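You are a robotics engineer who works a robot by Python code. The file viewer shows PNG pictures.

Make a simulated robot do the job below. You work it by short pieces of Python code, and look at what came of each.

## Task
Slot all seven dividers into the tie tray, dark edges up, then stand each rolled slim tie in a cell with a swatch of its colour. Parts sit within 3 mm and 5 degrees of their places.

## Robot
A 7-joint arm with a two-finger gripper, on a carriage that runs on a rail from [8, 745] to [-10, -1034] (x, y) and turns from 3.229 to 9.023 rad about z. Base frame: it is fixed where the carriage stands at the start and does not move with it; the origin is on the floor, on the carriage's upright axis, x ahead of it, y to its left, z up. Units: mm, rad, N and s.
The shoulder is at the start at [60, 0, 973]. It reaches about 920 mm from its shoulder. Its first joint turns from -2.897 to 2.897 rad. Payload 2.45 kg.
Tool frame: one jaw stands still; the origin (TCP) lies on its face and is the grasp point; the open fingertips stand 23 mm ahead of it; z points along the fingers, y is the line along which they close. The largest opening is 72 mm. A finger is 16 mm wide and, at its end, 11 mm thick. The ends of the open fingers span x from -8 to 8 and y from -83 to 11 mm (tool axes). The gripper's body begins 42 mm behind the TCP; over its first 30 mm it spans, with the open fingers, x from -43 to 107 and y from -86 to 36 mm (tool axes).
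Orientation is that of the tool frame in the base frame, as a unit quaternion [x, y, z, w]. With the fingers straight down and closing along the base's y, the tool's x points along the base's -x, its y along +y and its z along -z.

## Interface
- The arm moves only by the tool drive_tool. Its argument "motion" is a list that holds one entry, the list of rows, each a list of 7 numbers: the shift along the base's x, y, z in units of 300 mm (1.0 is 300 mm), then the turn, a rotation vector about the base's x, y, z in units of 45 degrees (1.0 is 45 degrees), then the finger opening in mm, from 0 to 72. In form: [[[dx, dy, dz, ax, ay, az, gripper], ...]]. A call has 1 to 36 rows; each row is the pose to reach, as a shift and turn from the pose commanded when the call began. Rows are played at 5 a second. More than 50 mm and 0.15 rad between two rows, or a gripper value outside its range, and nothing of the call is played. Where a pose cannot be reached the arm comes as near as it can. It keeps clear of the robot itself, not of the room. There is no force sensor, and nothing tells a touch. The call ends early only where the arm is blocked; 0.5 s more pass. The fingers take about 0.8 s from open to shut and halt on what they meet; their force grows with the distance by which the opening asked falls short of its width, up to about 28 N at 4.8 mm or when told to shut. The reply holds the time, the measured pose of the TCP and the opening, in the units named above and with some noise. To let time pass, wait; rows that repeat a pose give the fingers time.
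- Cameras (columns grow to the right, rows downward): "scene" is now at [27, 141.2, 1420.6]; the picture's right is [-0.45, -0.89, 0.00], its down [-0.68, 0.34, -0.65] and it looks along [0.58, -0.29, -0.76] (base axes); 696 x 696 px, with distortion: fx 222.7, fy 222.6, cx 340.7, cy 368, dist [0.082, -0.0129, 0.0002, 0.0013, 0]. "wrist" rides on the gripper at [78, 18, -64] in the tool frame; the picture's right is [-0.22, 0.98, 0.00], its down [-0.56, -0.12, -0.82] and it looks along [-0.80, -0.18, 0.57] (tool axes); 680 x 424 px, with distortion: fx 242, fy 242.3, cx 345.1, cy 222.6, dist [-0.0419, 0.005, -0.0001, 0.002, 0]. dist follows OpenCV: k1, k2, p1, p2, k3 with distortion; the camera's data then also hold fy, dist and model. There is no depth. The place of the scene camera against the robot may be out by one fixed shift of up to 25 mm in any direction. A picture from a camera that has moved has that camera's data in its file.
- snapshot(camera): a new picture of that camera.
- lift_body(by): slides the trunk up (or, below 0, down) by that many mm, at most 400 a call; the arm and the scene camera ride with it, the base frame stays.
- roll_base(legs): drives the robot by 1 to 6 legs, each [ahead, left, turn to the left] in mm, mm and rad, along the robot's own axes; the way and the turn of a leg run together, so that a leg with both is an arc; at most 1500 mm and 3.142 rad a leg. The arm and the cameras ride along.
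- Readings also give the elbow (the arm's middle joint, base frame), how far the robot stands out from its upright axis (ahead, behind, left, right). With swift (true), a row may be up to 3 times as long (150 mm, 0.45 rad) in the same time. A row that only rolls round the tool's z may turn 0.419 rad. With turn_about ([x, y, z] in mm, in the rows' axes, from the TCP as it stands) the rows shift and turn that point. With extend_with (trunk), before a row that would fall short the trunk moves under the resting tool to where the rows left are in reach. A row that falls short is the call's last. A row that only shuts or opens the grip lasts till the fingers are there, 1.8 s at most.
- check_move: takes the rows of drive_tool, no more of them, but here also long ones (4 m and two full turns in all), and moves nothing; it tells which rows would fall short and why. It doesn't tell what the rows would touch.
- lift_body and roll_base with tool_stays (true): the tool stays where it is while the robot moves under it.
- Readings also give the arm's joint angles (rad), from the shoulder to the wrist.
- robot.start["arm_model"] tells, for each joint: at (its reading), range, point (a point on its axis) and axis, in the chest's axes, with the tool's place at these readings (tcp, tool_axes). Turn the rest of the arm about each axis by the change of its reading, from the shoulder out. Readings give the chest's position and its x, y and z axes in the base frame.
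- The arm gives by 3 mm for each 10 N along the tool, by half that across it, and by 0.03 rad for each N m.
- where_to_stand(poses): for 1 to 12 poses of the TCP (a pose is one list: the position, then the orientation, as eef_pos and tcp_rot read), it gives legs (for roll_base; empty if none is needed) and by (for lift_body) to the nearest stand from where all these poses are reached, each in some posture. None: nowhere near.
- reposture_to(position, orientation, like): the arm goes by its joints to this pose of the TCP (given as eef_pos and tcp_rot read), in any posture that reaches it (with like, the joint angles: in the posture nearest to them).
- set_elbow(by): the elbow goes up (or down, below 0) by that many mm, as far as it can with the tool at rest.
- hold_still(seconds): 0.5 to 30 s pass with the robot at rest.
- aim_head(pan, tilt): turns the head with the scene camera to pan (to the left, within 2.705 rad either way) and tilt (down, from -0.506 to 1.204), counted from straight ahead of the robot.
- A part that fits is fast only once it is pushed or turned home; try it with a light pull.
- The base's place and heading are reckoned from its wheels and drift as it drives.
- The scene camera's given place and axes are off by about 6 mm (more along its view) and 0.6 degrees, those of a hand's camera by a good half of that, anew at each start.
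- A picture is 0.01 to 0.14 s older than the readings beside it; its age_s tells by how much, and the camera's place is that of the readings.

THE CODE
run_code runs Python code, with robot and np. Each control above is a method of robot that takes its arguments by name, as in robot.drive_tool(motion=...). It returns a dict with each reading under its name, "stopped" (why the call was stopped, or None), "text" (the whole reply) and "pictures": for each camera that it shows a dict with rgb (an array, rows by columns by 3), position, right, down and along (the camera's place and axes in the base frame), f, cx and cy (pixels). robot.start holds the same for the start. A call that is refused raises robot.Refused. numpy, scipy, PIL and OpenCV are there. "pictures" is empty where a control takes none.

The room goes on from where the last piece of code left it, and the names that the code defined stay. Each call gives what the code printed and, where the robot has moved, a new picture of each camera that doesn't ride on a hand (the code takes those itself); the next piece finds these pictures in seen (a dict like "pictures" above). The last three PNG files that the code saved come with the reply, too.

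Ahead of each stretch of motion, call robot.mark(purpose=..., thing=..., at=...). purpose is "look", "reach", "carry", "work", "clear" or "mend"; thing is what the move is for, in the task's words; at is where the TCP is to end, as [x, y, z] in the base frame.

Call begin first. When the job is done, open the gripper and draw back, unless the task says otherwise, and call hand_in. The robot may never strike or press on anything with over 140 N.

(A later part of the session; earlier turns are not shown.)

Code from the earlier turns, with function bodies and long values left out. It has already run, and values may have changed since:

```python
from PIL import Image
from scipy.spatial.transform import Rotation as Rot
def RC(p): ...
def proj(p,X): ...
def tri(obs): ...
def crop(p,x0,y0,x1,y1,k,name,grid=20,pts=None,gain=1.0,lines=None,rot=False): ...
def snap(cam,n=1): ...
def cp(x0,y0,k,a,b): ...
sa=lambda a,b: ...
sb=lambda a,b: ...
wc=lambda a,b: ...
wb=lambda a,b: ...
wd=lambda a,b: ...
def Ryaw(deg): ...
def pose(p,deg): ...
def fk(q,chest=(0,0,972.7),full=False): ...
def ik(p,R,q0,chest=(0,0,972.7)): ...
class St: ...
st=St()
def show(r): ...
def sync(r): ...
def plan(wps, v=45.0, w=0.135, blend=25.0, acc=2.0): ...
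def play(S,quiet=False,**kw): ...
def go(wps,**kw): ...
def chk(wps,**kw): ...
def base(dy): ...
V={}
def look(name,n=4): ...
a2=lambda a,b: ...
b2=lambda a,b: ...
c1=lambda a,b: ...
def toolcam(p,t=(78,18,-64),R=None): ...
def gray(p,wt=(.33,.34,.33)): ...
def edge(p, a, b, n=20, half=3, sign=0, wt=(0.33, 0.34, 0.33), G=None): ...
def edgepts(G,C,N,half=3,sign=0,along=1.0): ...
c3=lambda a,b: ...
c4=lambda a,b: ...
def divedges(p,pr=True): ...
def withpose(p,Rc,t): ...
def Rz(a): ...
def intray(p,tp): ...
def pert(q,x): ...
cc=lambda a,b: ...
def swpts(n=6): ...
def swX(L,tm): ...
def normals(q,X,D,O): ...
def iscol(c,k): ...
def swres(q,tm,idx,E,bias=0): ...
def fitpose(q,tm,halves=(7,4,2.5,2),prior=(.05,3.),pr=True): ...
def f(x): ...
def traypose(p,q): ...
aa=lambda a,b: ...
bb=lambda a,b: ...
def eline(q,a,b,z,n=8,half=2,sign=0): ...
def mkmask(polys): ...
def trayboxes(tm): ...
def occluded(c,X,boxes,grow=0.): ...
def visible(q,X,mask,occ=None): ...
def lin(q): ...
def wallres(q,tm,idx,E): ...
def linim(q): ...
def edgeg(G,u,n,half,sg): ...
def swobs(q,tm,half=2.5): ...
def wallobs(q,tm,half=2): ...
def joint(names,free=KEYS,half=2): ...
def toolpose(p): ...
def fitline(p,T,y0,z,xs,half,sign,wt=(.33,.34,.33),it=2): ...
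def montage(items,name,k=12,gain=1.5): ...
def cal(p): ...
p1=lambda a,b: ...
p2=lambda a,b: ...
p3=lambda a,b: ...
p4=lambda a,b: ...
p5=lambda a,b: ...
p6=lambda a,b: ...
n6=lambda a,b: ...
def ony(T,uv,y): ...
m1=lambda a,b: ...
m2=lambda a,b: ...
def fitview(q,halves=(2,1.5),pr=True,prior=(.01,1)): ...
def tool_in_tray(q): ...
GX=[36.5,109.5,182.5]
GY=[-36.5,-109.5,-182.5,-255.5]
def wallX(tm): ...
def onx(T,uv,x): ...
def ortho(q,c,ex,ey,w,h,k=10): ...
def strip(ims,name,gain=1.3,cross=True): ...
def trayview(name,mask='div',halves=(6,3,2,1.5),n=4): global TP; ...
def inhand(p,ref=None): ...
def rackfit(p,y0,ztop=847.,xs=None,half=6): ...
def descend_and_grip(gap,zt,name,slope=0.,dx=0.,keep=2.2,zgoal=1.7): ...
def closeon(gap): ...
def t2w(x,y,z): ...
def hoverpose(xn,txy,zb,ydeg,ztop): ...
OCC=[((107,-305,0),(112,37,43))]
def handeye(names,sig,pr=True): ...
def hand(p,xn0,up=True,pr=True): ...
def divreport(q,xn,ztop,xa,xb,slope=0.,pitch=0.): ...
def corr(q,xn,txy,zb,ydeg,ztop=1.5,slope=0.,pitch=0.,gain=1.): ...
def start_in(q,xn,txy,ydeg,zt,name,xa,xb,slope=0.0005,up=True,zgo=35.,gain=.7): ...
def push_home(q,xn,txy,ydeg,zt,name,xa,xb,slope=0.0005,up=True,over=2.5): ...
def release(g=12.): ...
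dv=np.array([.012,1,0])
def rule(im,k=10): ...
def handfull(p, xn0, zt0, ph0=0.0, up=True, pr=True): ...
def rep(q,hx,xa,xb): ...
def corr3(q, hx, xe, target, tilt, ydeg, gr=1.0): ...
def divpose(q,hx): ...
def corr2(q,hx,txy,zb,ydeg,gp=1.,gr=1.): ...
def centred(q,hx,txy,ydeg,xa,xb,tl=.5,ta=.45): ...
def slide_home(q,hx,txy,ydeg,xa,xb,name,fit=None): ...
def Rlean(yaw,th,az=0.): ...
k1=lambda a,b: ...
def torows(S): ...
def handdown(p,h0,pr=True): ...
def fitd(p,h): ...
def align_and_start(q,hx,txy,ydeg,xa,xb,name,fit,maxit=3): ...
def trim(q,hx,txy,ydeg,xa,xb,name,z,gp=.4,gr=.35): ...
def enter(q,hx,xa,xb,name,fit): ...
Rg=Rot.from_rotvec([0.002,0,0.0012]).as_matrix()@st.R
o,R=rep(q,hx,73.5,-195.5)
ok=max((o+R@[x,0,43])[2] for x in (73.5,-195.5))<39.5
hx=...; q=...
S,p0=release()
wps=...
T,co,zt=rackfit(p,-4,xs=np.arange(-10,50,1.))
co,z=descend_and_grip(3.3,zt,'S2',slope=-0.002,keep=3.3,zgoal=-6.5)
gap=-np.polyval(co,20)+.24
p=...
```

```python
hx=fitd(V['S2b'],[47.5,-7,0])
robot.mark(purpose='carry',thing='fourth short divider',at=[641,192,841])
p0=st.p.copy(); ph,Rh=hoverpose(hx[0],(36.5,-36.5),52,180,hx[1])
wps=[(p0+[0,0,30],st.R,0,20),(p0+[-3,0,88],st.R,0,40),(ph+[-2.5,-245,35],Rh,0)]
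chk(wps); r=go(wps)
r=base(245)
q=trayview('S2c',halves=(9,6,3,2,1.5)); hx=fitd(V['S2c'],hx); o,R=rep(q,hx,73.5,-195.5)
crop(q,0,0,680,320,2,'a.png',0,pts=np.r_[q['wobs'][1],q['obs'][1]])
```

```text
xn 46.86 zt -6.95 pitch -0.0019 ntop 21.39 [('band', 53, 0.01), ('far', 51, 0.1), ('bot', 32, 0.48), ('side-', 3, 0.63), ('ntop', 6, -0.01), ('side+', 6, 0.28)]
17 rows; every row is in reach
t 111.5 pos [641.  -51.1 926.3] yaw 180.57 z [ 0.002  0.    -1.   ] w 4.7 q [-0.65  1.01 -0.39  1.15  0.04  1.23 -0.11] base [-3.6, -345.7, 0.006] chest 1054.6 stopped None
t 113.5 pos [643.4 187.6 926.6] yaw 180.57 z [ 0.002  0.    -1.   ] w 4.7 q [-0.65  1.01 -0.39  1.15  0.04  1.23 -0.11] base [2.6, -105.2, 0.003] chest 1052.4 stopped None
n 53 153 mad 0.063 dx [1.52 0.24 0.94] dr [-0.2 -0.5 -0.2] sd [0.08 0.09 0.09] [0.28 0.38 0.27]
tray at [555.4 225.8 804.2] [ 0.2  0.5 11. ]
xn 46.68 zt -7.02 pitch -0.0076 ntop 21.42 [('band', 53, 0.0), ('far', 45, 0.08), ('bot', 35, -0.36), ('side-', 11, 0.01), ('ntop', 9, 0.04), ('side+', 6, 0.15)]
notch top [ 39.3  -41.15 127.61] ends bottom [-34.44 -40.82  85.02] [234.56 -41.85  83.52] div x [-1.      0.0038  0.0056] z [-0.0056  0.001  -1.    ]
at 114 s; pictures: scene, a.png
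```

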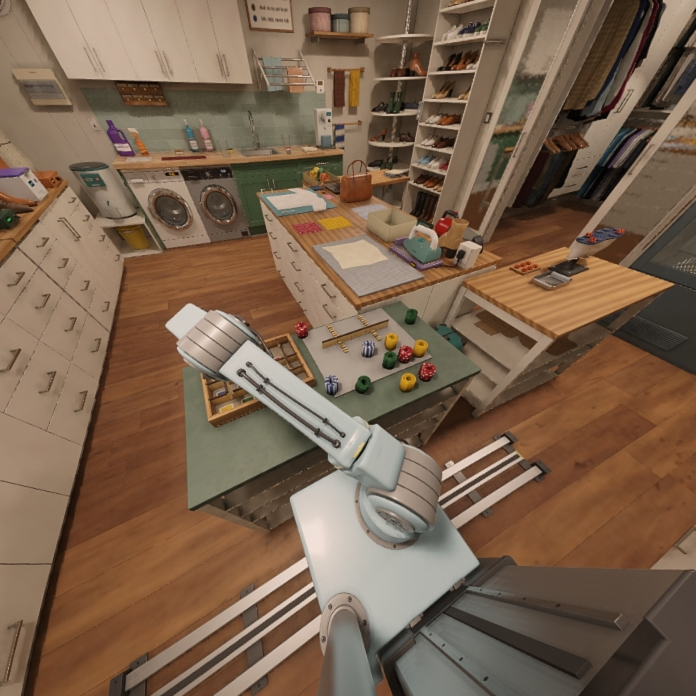

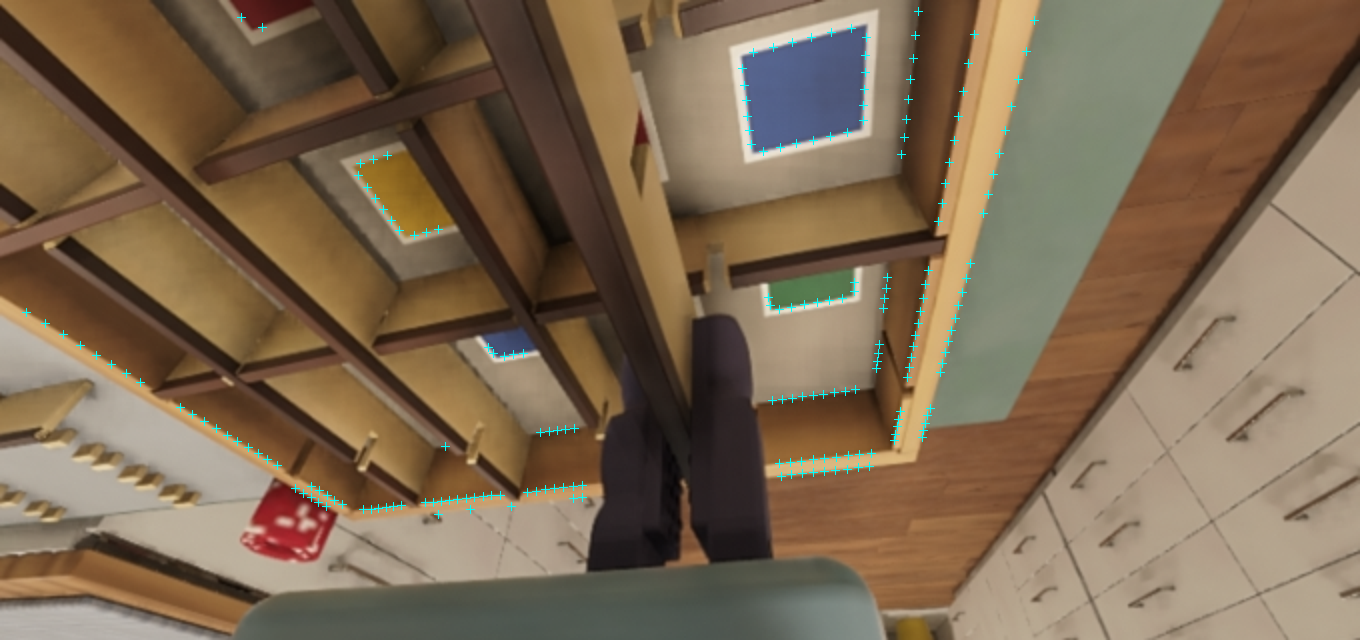

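```python
hx[2]=-0.006
tx=(36.6,-36.4)
pg,Rg=corr2(q,hx,tx,47.3,180,gp=.85,gr=.6)
r=go([(pg+[0,0,12],Rg,0,14),(pg,Rg,0,8)],acc=1.5)
q=trayview('S2d'); o,R=rep(q,hx,73.5,-195.5); ok=centred(q,hx,tx,180,73.5,-195.5,.6,.5)
robot.mark(purpose='work',thing='fourth short divider',at=[641,192,841])
if not ok:
    q,ok=trim(q,hx,tx,180,73.5,-195.5,'S2e',45.2,gp=.45,gr=.4)
if ok:
    q,hx,ok=enter(q,hx,73.5,-195.5,'S2f',fitd); print(ok)
    if ok: q,hx=slide_home(q,hx,tx,180,73.5,-195.5,'S2',fitd)
```

```text
err [ -2.53   4.89 -37.12] turn mrad [-1.  -3.9  3.8]
t 115.3 pos [641.9 192.7 890.2] yaw 180.57 z [ 0.002  0.    -1.   ] w 4.7 q [-0.65  1.06 -0.37  1.17  0.07  1.15 -0.08] base [-0.7, -103.4, 0.002] chest 1052.4 stopped None
n 29 146 mad 0.061 dx [ 0.37  0.19 -0.63] dr [-0.3 -1.  -0.5] sd [0.07 0.06 0.05] [0.24 0.28 0.25]
tray at [556.5 225.9 805.7] [ 0.3  1.  11.3]
notch top [ 37.38 -36.19  90.92] ends bottom [-36.31 -35.86  48.25] [232.69 -36.9   47.06] div x [-1.      0.0039  0.0044] z [-0.0044  0.0011 -1.    ]
along/across/height at ends [[-0.59, 0.54, 48.2], [-0.59, -0.5, 47.1]] False
err [-0.59 -0.07 -2.51] turn mrad [-1.1 -4.4  3.9]
t 116.3 pos [640.5 193.4 887.5] yaw 180.57 z [ 0.002  0.    -1.   ] w 4.7 q [-0.65  1.06 -0.37  1.18  0.08  1.14 -0.08] base [-0.7, -103.4, 0.002] chest 1053.4 stopped None
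n 30 147 mad 0.062 dx [ 1.56  2.13 -0.5 ] dr [ 1.8  1.5 -1.7] sd [0.07 0.06 0.05] [0.22 0.25 0.24]
tray at [555.7 223.6 805.6] [-1.8 -1.5 12.5]
notch top [ 36.02 -36.65  88.32] ends bottom [-37.7  -36.33  45.69] [231.3  -37.38  44.36] div x [-1.      0.0039  0.0049] z [-0.0049  0.0008 -1.    ]
along/across/height at ends [[0.8, 0.07, 45.7], [0.8, -0.98, 44.4]] False
at 116 s; pictures: scene
```

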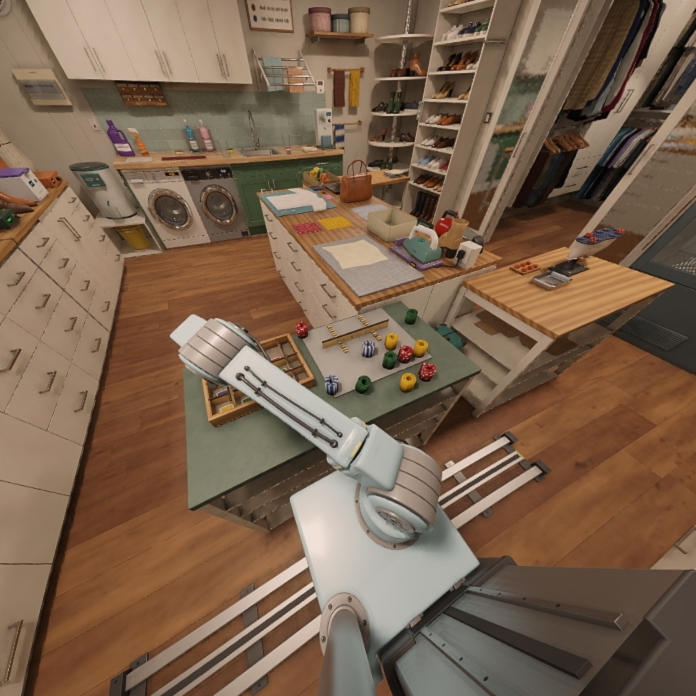

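```python
r=go([(st.p+[0.4,0.25,0],st.R,0,2.)],acc=1)
q=trayview('S2e2'); o,R=rep(q,hx,73.5,-195.5); ok=centred(q,hx,tx,180,73.5,-195.5,1.1,.55)
if ok:
    q,hx,ok=enter(q,hx,73.5,-195.5,'S2f',fitd); print(ok)
    if ok: q,hx=slide_home(q,hx,tx,180,73.5,-195.5,'S2',fitd)
```

```text
t 117.0 pos [641.5 192.9 887.3] yaw 180.57 z [ 0.002  0.    -1.   ] w 4.7 q [-0.65  1.06 -0.37  1.17  0.08  1.14 -0.08] base [-0.7, -103.4, 0.002] chest 1053.4 stopped None
n 30 147 mad 0.072 dx [ 2.17  0.15 -1.11] dr [ 0.6  0.8 -0.6] sd [0.08 0.06 0.05] [0.23 0.27 0.25]
tray at [554.9 225.7 806.2] [-0.6 -0.8 11.4]
notch top [ 37.28 -36.42  89.33] ends bottom [-36.41 -36.1   46.66] [232.59 -37.12  45.47] div x [-1.      0.0038  0.0044] z [-0.0044  0.001  -1.    ]
along/across/height at ends [[-0.49, 0.3, 46.7], [-0.49, -0.72, 45.5]] True
t 118.3 pos [639.7 192.6 878.9] yaw 180.69 z [ 0.018 -0.002 -1.   ] w 4.7 q [-0.65  1.07 -0.36  1.18  0.09  1.1  -0.07] base [-0.7, -103.4, 0.002] chest 1053.4 stopped None
n 25 130 mad 0.056 dx [ 2.35  1.14 -0.75] dr [ 0.7  2.  -1.2] sd [0.09 0.05 0.04] [0.23 0.26 0.28]
tray at [554.9 224.7 805.8] [-0.7 -2.  12. ]
xn 47.54 zt -5.52 pitch 0.0295 ntop 21.51 [('band', 52, 0.01), ('far', 46, 0.18), ('bot', 37, -0.25), ('side-', 11, 0.03), ('ntop', 9, 0.0), ('side+', 6, 0.09)]
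notch top [ 35.34 -36.89  77.5 ] ends bottom [-36.16 -36.77  31.25] [232.57 -37.    43.3 ] div x [-0.999   0.0009 -0.0448] z [ 0.0448  0.0013 -0.999 ]
False
at 118 s; pictures: scene
```

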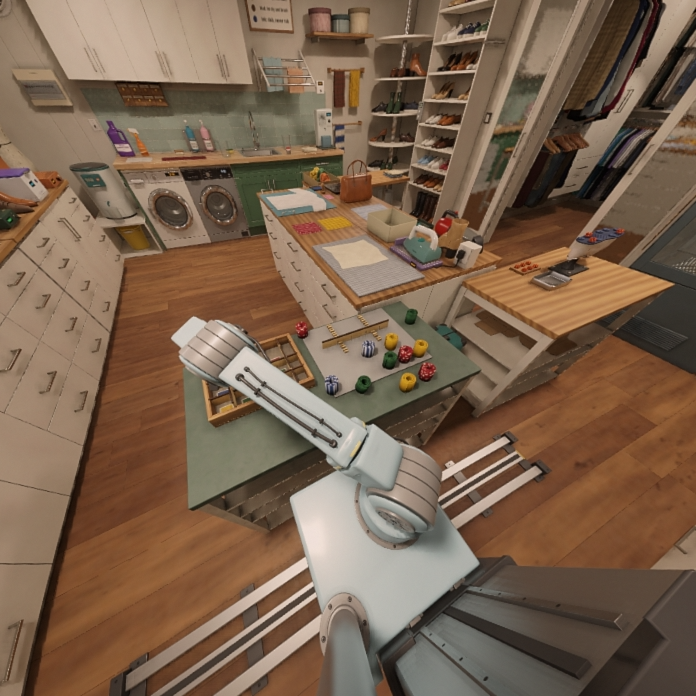

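```python
robot.mark(purpose='mend',thing='fourth short divider',at=[639,193,878])
r=go([(st.p+[-1.1,0.3,0],st.R,0,1.)],acc=1)
q=trayview('S2f2'); hx=fitd(V['S2f2'],hx); o,R=rep(q,hx,73.5,-195.5)
```

```text
t 119.2 pos [639.7 192.6 878.7] yaw 180.80 z [ 0.02  -0.002 -1.   ] w 4.7 q [-0.65  1.07 -0.36  1.19  0.09  1.09 -0.07] base [-0.7, -103.4, 0.002] chest 1053.4 stopped None
n 26 130 mad 0.060 dx [0.72 0.24 0.02] dr [-0.3  0.9 -2.8] sd [0.06 0.05 0.04] [0.21 0.24 0.26]
tray at [556.4 225.8 805.1] [ 0.3 -0.9 13.6]
xn 47.59 zt -5.51 pitch 0.0297 ntop 21.48 [('band', 53, 0.01), ('far', 44, 0.0), ('bot', 35, -0.26), ('side-', 11, -0.02), ('ntop', 9, -0.01), ('side+', 6, 0.02)]
notch top [ 35.15 -36.83  76.8 ] ends bottom [-36.28 -36.69  30.44] [232.43 -37.01  42.91] div x [-0.9989  0.0012 -0.0463] z [ 0.0463  0.0012 -0.9989]
at 119 s; pictures: scene
```

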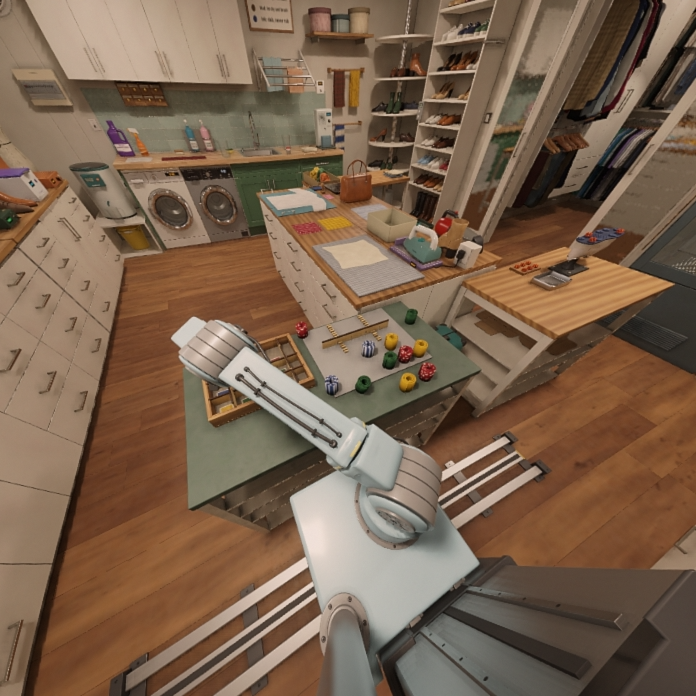

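```python
r=go([(st.p+[-0.7,0.2,2.5],st.R,0,1.3)],acc=1)
q=trayview('S2f3'); hx=fitd(V['S2f3'],hx); o,R=rep(q,hx,73.5,-195.5)
```

```text
t 120.1 pos [640.9 191.4 879.1] yaw 180.69 z [ 0.014 -0.002 -1.   ] w 4.7 q [-0.65  1.07 -0.36  1.18  0.09  1.1  -0.07] base [-0.7, -103.4, 0.002] chest 1053.3 stopped None
n 29 132 mad 0.057 dx [-0.35  2.25 -0.59] dr [-0.1 -0.9 -0.2] sd [0.06 0.05 0.04] [0.22 0.24 0.26]
tray at [557.2 223.8 805.7] [ 0.1  0.9 11. ]
xn 47.60 zt -5.49 pitch 0.0302 ntop 21.49 [('band', 53, 0.0), ('far', 46, -0.62), ('bot', 37, -0.3), ('side-', 11, -0.0), ('ntop', 9, 0.0), ('side+', 6, -0.03)]
notch top [ 35.3  -36.82  77.8 ] ends bottom [-36.38 -36.68  31.83] [232.4  -36.99  42.85] div x [-0.9992  0.0011 -0.041 ] z [ 0.041   0.0013 -0.9992]
at 120 s; pictures: scene
```

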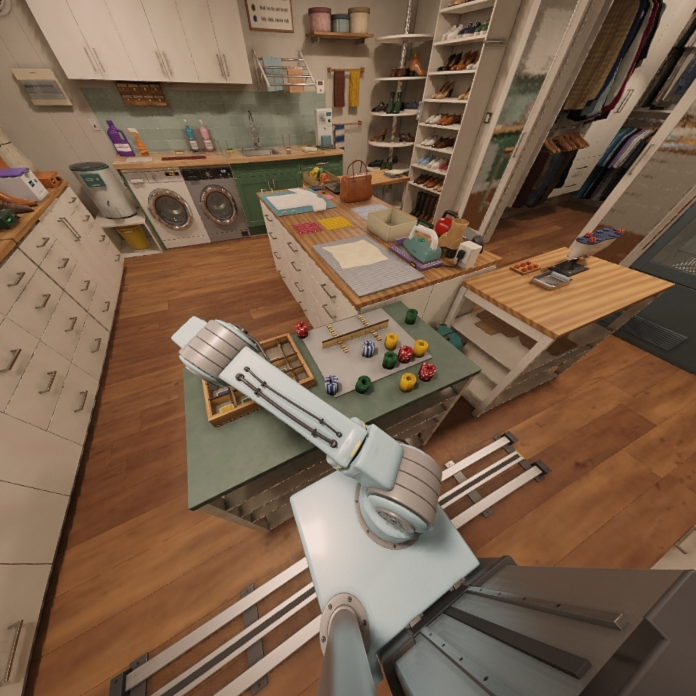

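```python
# near end is at -x: raising it is a turn about +y
Rg=Rot.from_rotvec([0,0.022,0.004]).as_matrix()@st.R
print((Rg@[1,0,0]).round(4),(st.R@[1,0,0]).round(4))
r=go([(st.p+[1.3,0.7,2.8],Rg,0,1.2)],acc=1,w=.01)
q=trayview('S2f4'); hx=fitd(V['S2f4'],hx); o,R=rep(q,hx,73.5,-195.5)
```

```text
[-0.9997 -0.0178  0.0159] [-0.9999 -0.0138 -0.0061]
t 121.1 pos [641.  192.5 881.2] yaw 180.80 z [-0.002 -0.002 -1.   ] w 4.7 q [-0.64  1.07 -0.36  1.16  0.07  1.15 -0.09] base [-0.7, -103.4, 0.002] chest 1053.4 stopped None
n 30 133 mad 0.065 dx [1.31 1.44 0.44] dr [-0.2  1.7 -1.3] sd [0.07 0.06 0.04] [0.23 0.26 0.24]
tray at [555.9 224.6 804.7] [ 0.2 -1.7 12.1]
xn 47.65 zt -5.03 pitch 0.0371 ntop 21.53 [('band', 53, -0.0), ('far', 51, 0.13), ('bot', 37, -0.25), ('side-', 11, 0.03), ('ntop', 9, 0.05), ('side+', 6, 0.15)]
notch top [ 36.26 -36.36  81.27] ends bottom [-35.89 -36.46  36.05] [232.98 -36.13  44.26] div x [-0.9995 -0.0012 -0.0305] z [ 0.0305 -0.0003 -0.9995]
at 121 s; pictures: scene
```

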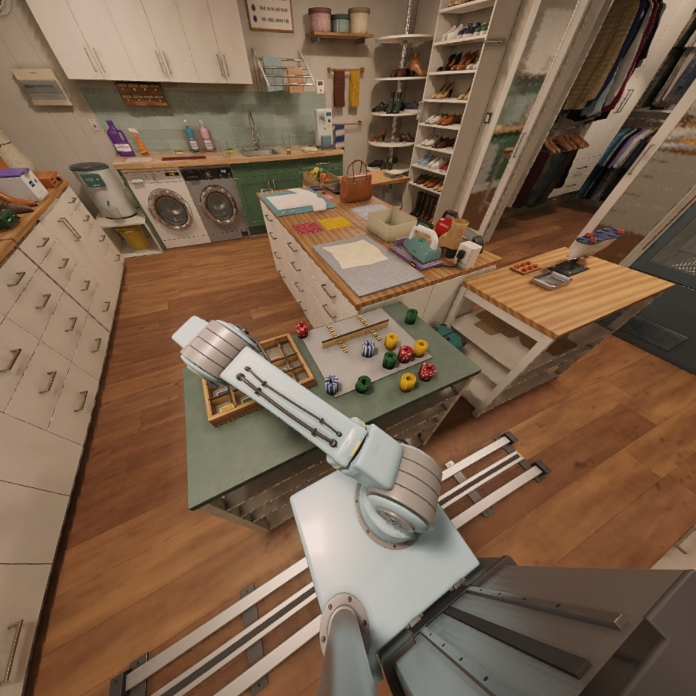

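```python
r=go([(st.p+[-1.9,-0.1,0],st.R,0,1.)],acc=1)
q=trayview('S2f5'); hx=fitd(V['S2f5'],hx); o,R=rep(q,hx,73.5,-195.5)
```

```text
t 122.0 pos [640.2 192.9 882.9] yaw 180.92 z [-0.008 -0.002 -1.   ] w 4.7 q [-0.64  1.07 -0.36  1.16  0.07  1.15 -0.09] base [-0.7, -103.4, 0.002] chest 1053.3 stopped None
n 31 133 mad 0.074 dx [1.81 0.06 0.59] dr [-0.6  1.3 -0.7] sd [0.07 0.06 0.05] [0.24 0.27 0.26]
tray at [555.4 226.  804.5] [ 0.6 -1.3 11.5]
xn 47.61 zt -5.12 pitch 0.0349 ntop 21.50 [('band', 53, 0.0), ('far', 51, 0.09), ('bot', 37, -0.29), ('side-', 11, 0.04), ('ntop', 9, 0.02), ('side+', 6, 0.13)]
notch top [ 34.85 -36.58  82.08] ends bottom [-37.64 -36.88  37.39] [231.28 -35.88  43.59] div x [-0.9997 -0.0037 -0.023 ] z [ 0.023  -0.0007 -0.9997]
at 122 s; pictures: scene
```

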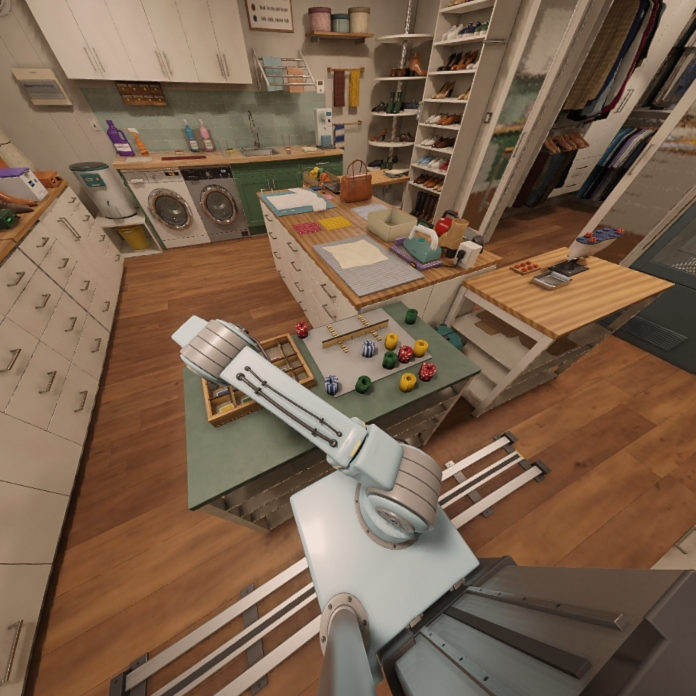

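```python
Rg=Rot.from_rotvec([0,0.008,-0.002]).as_matrix()@st.R
r=go([(st.p+[0.6,-0.2,-3.0],Rg,0,1.)],acc=1,w=.005)
q=trayview('S2f6'); hx=fitd(V['S2f6'],hx); o,R=rep(q,hx,73.5,-195.5)
```

```text
t 123.5 pos [640.9 192.3 880.8] yaw 180.92 z [-0.026 -0.002 -1.   ] w 4.7 q [-0.64  1.08 -0.36  1.14  0.06  1.18 -0.1 ] base [-0.7, -103.4, 0.002] chest 1053.4 stopped None
n 32 104 mad 0.063 dx [ 1.01  0.2  -0.62] dr [ 0.5  0.7 -0.7] sd [0.06 0.06 0.05] [0.26 0.31 0.27]
tray at [556.1 225.7 805.7] [-0.5 -0.7 11.5]
xn 47.58 zt -5.13 pitch 0.0351 ntop 21.51 [('band', 53, 0.0), ('far', 49, 0.17), ('bot', 37, -0.29), ('side-', 11, 0.04), ('ntop', 9, 0.03), ('side+', 6, 0.07)]
notch top [ 35.49 -36.66  80.4 ] ends bottom [-37.71 -36.88  36.89] [231.29 -36.11  38.77] div x [-1.     -0.0029 -0.007 ] z [ 0.007  -0.0002 -1.    ]
at 123 s; pictures: scene
```

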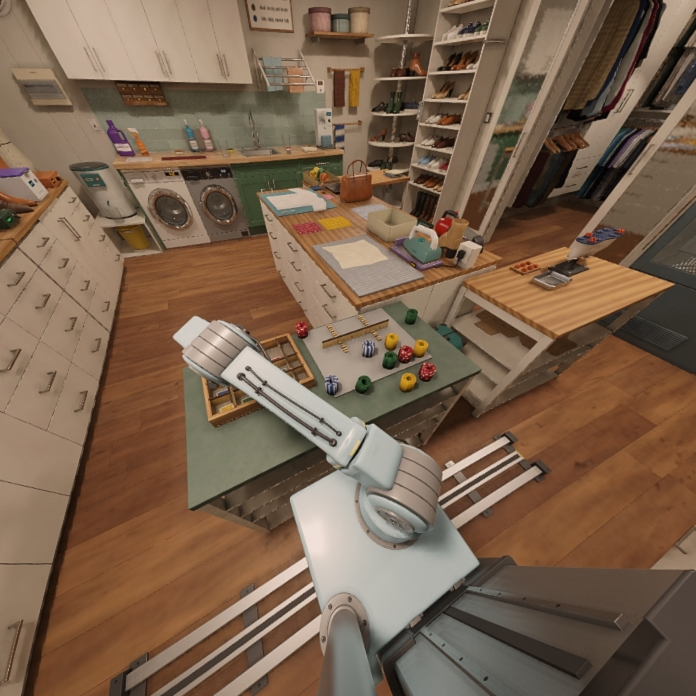

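```python
robot.mark(purpose='work',thing='fourth short divider',at=[641,192,842])
def fitd2(p,h):
    x=fitd(p,h)
    if abs(x[0]-h[0])>.7: x[0]=h[0]
    return x
q,hx=slide_home(q,hx,(36.5,-36.5),180,73.5,-195.5,'S2',fitd2)
```

```text
err [  0.71   0.03 -15.74] turn mrad [ 0.3  7.  -2.9]
t 124.7 pos [641.1 193.3 863.7] yaw 180.92 z [-0.024 -0.    -1.   ] w 4.7 q [-0.63  1.11 -0.35  1.14  0.08  1.15 -0.09] base [-0.7, -103.4, 0.002] chest 1053.4 stopped None
n 20 89 mad 0.071 dx [1.58 0.62 1.43] dr [2.  1.2 0.4] sd [0.06 0.09 0.1 ] [0.29 0.55 0.42]
tray at [555.6 225.1 803.6] [-2.  -1.2 10.4]
xn 47.80 zt -5.26 pitch 0.0356 ntop 21.41 [('band', 53, 0.0), ('far', 48, -0.56), ('bot', 35, -0.23), ('side-', 6, -0.1), ('ntop', 9, 0.0), ('side+', 6, -0.11)]
notch top [ 36.26 -36.28  65.18] ends bottom [-36.91 -36.51  21.61] [232.08 -35.61  23.67] div x [-1.     -0.0034 -0.0077] z [ 0.0076  0.0005 -1.    ]
err [ -0.09  -0.4  -26.54] turn mrad [-0.4  7.7 -3.4]
t 125.9 pos [640.9 192.4 842.1] yaw 180.80 z [-0.026 -0.    -1.   ] w 4.7 q [-0.63  1.14 -0.34  1.14  0.09  1.11 -0.08] base [-0.7, -103.4, 0.002] chest 1054.2 stopped None
n 21 86 mad 0.078 dx [ 1.5   0.41 -0.02] dr [ 0.4  1.8 -0.2] sd [0.04 0.06 0.05] [0.26 0.47 0.41]
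tray at [555.7 225.5 805.1] [-0.3 -1.8 11. ]
xn 47.69 zt -5.37 pitch 0.0344 ntop 21.53 [('band', 48, -0.0), ('far', 51, 0.23), ('bot', 19, 0.01), ('ntop', 2, 0.01), ('side+', 6, -0.06)]
notch top [ 35.75 -36.99  42.81] ends bottom [-37.5  -37.16  -0.62] [231.49 -36.42   0.95] div x [-1.     -0.0028 -0.0059] z [ 0.0059  0.0008 -1.    ]
at 126 s; pictures: scene, a.png
```

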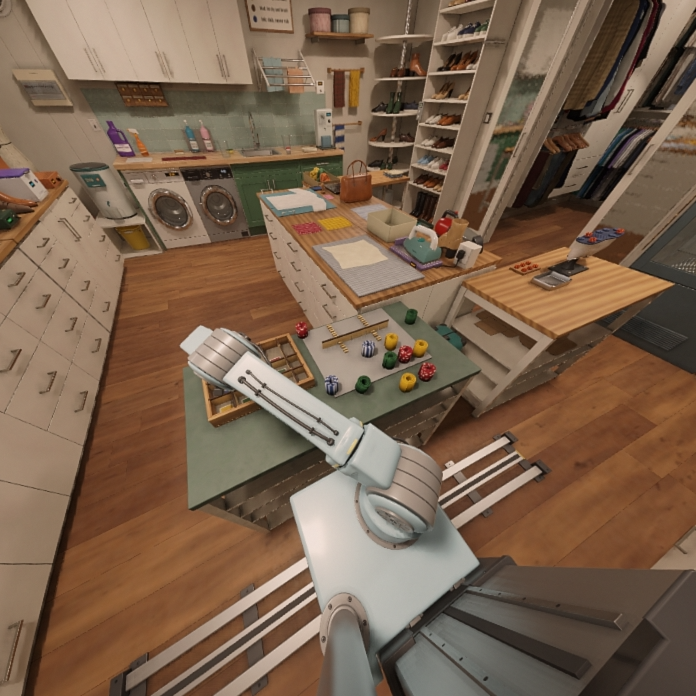

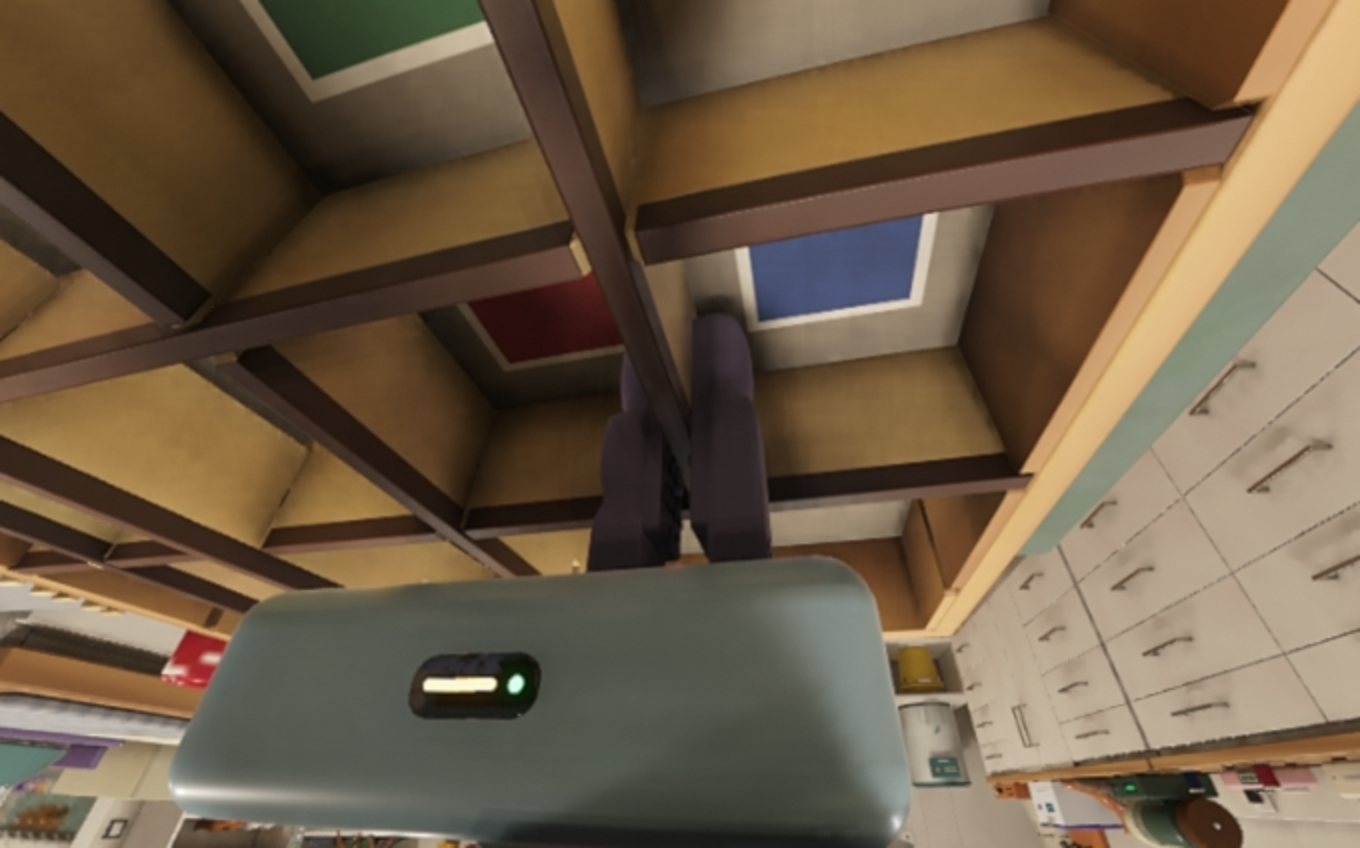

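```python
robot.mark(purpose='clear',thing='fourth short divider',at=[641,194,893])
S,p0=release(); play(S,quiet=True)
OCC.append(((-37,-39,0),(232,-34,43)))
robot.mark(purpose='reach',thing='last long divider',at=[677,-365,841])
wps=[(p0+[0,0,50],st.R,12,25),(p0+[2,-20,88],Ryaw(185),13),([672,-325,922],Ryaw(269.35),15),([675,-365,898],Ryaw(269.35),15,30)]
chk(wps); r=go(wps)
p=look('X6'); T,co,zt=rackfit(p,-4,xs=np.arange(-10,50,1.))
Image.fromarray(p['rgb']).resize((1360,848),Image.BICUBIC).save('a.png')
c=cal(V['X4']); im=ortho(c,(683.5,-400,826),dv,(0,0,1),300,56,5); c=cal(V['S4c']); im2=ortho(c,(680,-330,826),dv,(0,0,1),300,56,5); c=cal(V['W2']); im3=ortho(c,(678.5,-400,826),dv,(0,0,1),300,56,5)
Image.fromarray(np.concatenate([rule(im,5),rule(im2,5),rule(im3,5)])).save('b.png')
```

```text
18 rows; every row is in reach
t 130.9 pos [ 675.8 -365.   895.6] yaw 269.43 z [-0.006  0.003 -1.   ] w 13.8 q [ 0.43  1.08  0.06  1.05 -0.4   1.2  -2.26] base [-0.7, -103.4, 0.002] chest 1053.5 stopped None
band: slope 0.0008 y@0 -3.26 y@25 -3.24 mad 0.046 n 60 | far: slope 0.0009 y@25 -8.42 mad 0.048 zt 47.0
at 131 s; pictures: scene, a.png, b.png
```

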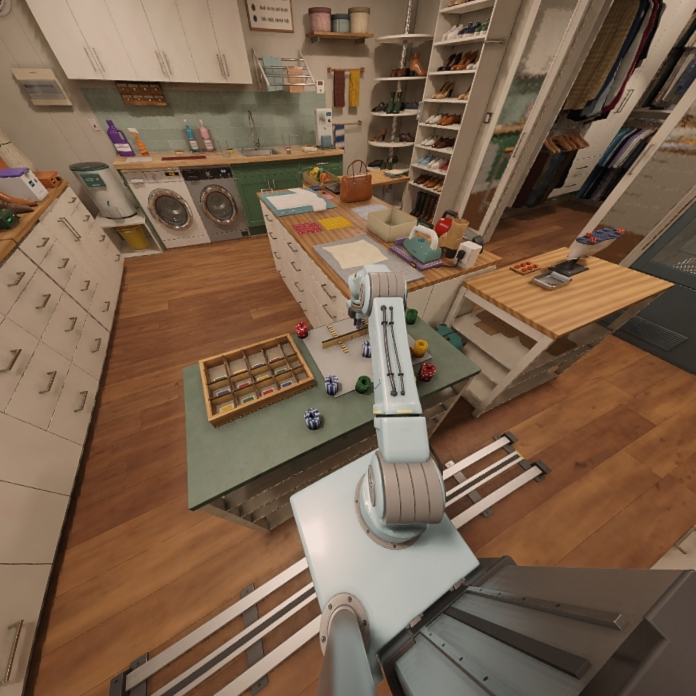

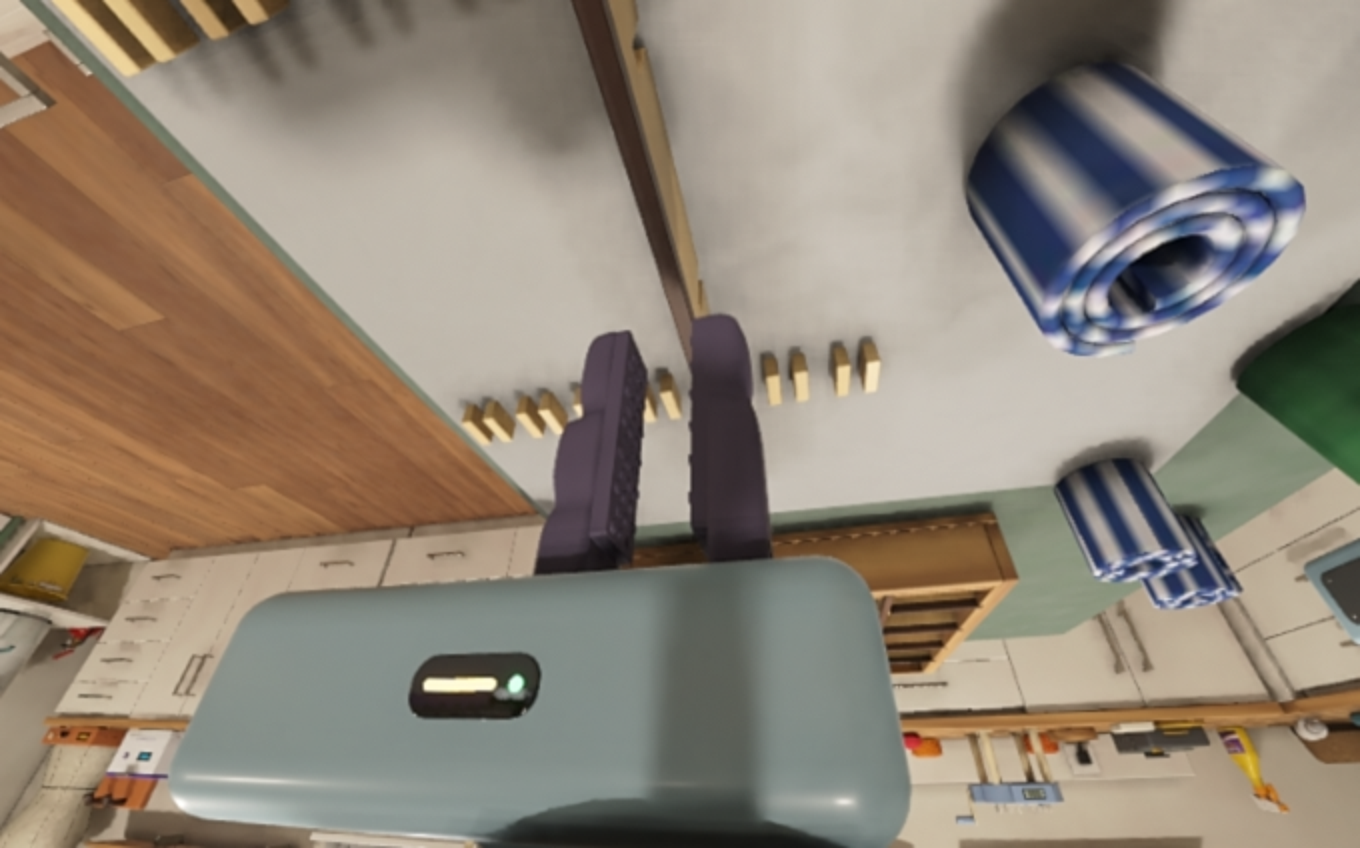

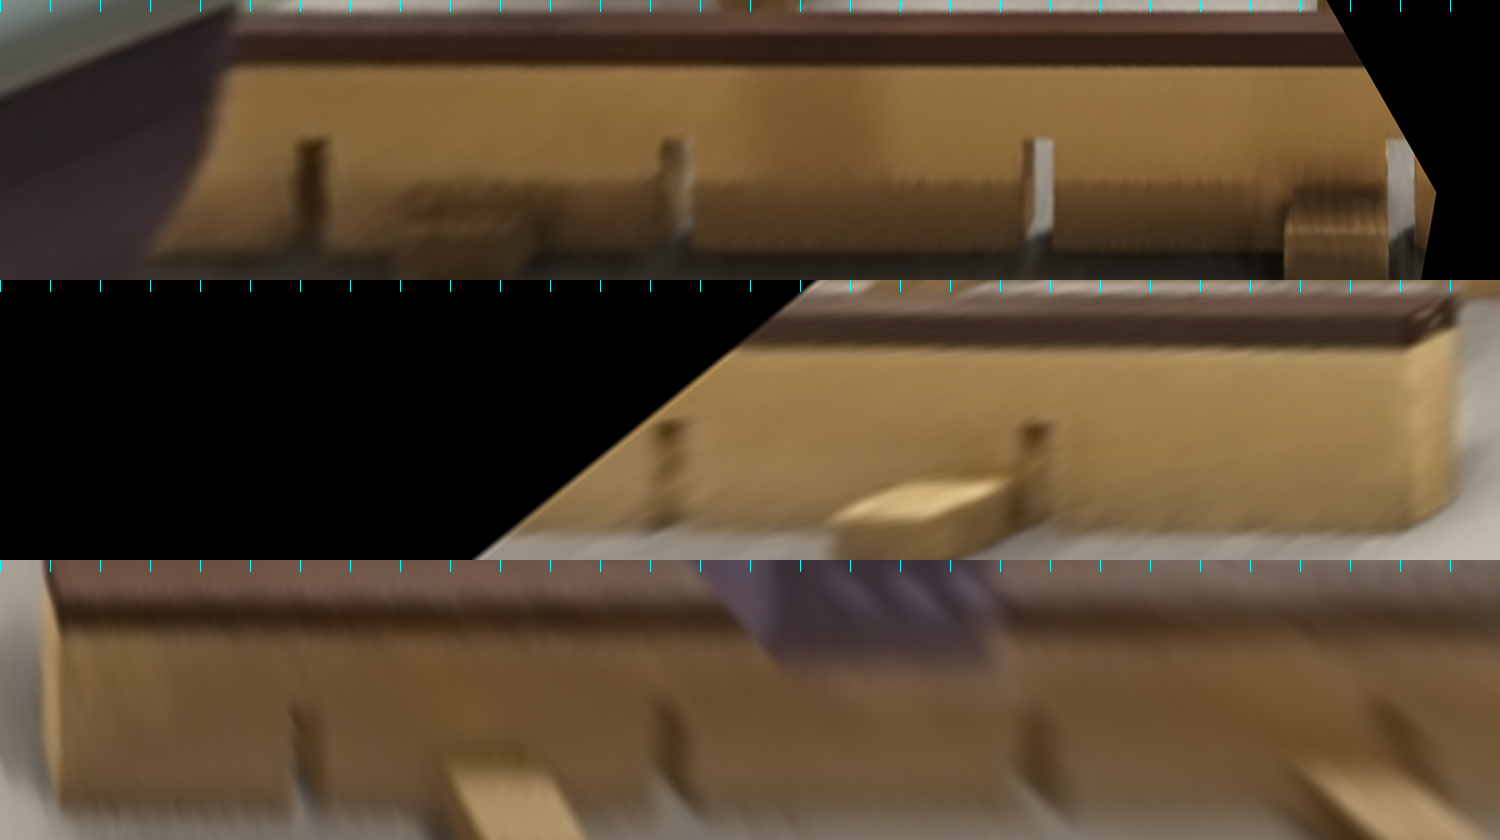

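```python
co,z=descend_and_grip(3.2,zt,'L3',slope=0.0,keep=3.0,zgoal=-6.5)
gap=-np.polyval(co,20)+.24
if -0.5<gap<5.5:
    closeon(max(gap-.6,.3)); p=look('L3b')
    crop(p,230,0,410,290,4,'b.png',10,gain=1.4)
```

```text
t 132.4 pos [ 675.5 -365.3  844.1] yaw 269.35 z [-0.004  0.004 -1.   ] w 13.8 q [ 0.44  1.15  0.07  1.04 -0.38  1.12 -2.22] base [-0.7, -103.4, 0.002] chest 1053.5 stopped None
band: slope -0.0011 y@0 -2.70 y@25 -2.73 mad 0.011 n 44 | far: slope -0.0014 y@25 -8.08 mad 0.015 zt -3.8
t 133.2 pos [ 678.2 -366.1  845.4] yaw 269.35 z [ 0.001 -0.001 -1.   ] w 4.5 q [ 0.44  1.16  0.07  1.04 -0.38  1.11 -2.22] base [-0.7, -103.4, 0.002] chest 1053.5 stopped None
at 133 s; pictures: scene, b.png
```

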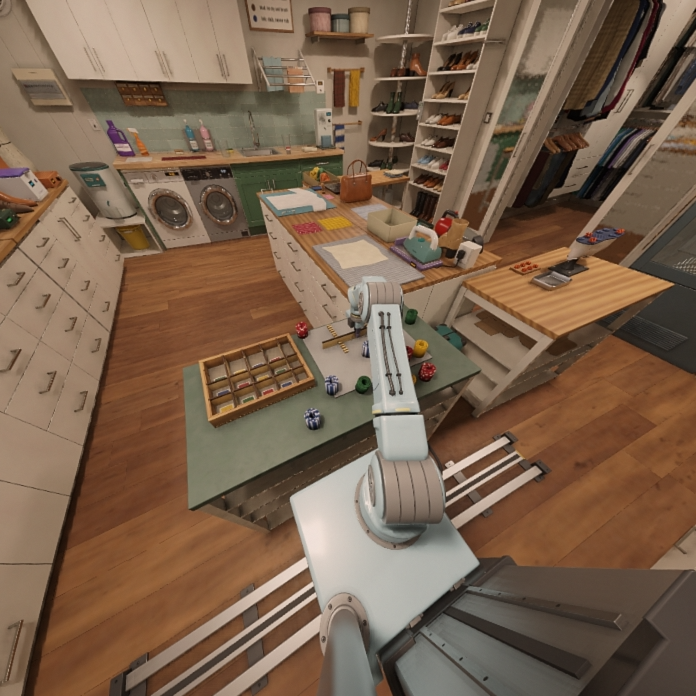

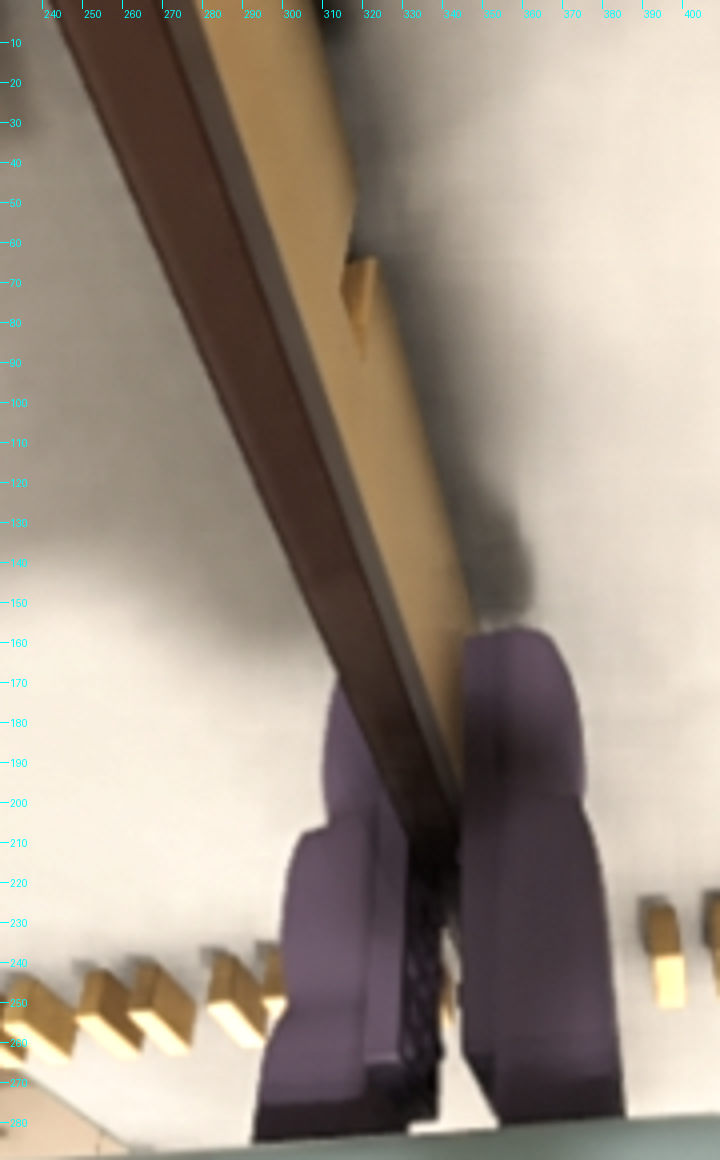

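```python
hx=fitd(V['L3b'],[48.3,-2.5,0])
robot.mark(purpose='carry',thing='last long divider',at=[738,95,846])
TP=[556.0,227.6,805.1,0.0112]
p0=st.p.copy(); ph,Rh=hoverpose(hx[0],(182.5,-182.5),52,270,hx[1]); ph+=[0,1.0,0]
wps=[(p0+[0,0,30],st.R,0,20),(p0+[2,10,85],st.R,0,40),(ph+[-3,-30,35],Rh,0),(ph+[0,0,16],Rh,0,35),(ph,Rh,0,16)]
chk(wps); r=go(wps)
q=trayview('L3c'); hx=fitd(V['L3c'],hx); o,R=rep(q,hx,122.5,-219.5)
crop(q,0,0,680,320,2,'a.png',0,pts=np.r_[q['wobs'][1],q['obs'][1]])
strip([ortho(q,(GX[2],GY[2]-2.5,25),(1,0,0),(0,0,1),24,56),ortho(q,(GX[2],GY[2],43),(1,0,0),(0,1,0),24,56),ortho(q,(GX[2]-20,GY[2],43),(1,0,0),(0,1,0),24,56),ortho(q,(GX[2]-25,GY[1],43),(1,0,0),(0,1,0),24,56),ortho(q,(GX[1],GY[2]+20,43),(1,0,0),(0,1,0),24,56)],'b.png',1.4)
```

```text
xn 47.98 zt -3.04 pitch -0.0004 ntop 21.25 [('band', 53, 0.0), ('far', 53, -0.31), ('bot', 35, 0.68), ('side-', 3, 0.07), ('ntop', 9, 0.0), ('side+', 6, 0.04)]
17 rows; every row is in reach
t 137.1 pos [736.6  96.5 896.5] yaw 270.65 z [ 0.006  0.006 -1.   ] w 4.5 q [-0.27  1.2   0.04  0.76 -0.44  1.4  -1.68] base [-0.7, -103.4, 0.002] chest 1051.7 stopped None
n 42 104 mad 0.109 dx [-0.31  0.66 -0.74] dr [-2.4 -0.8 -0.5] sd [0.11 0.1  0.05] [0.47 0.58 0.39]
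tray at [556.1 227.2 806.5] [ 2.4  0.8 11.7]
xn 47.94 zt -2.79 pitch 0.0004 ntop 21.28 [('band', 53, 0.0), ('far', 47, -0.17), ('bot', 36, -0.2), ('side-', 6, 0.1), ('ntop', 9, 0.02), ('side+', 6, 0.09)]
notch top [ 181.84 -180.67   93.07] ends bottom [ 181.93 -303.09   49.83] [182.12  38.91  50.49] div x [-0.0006 -1.     -0.0019] z [ 0.0038  0.0019 -1.    ]
at 137 s; pictures: scene, a.png, b.png
```

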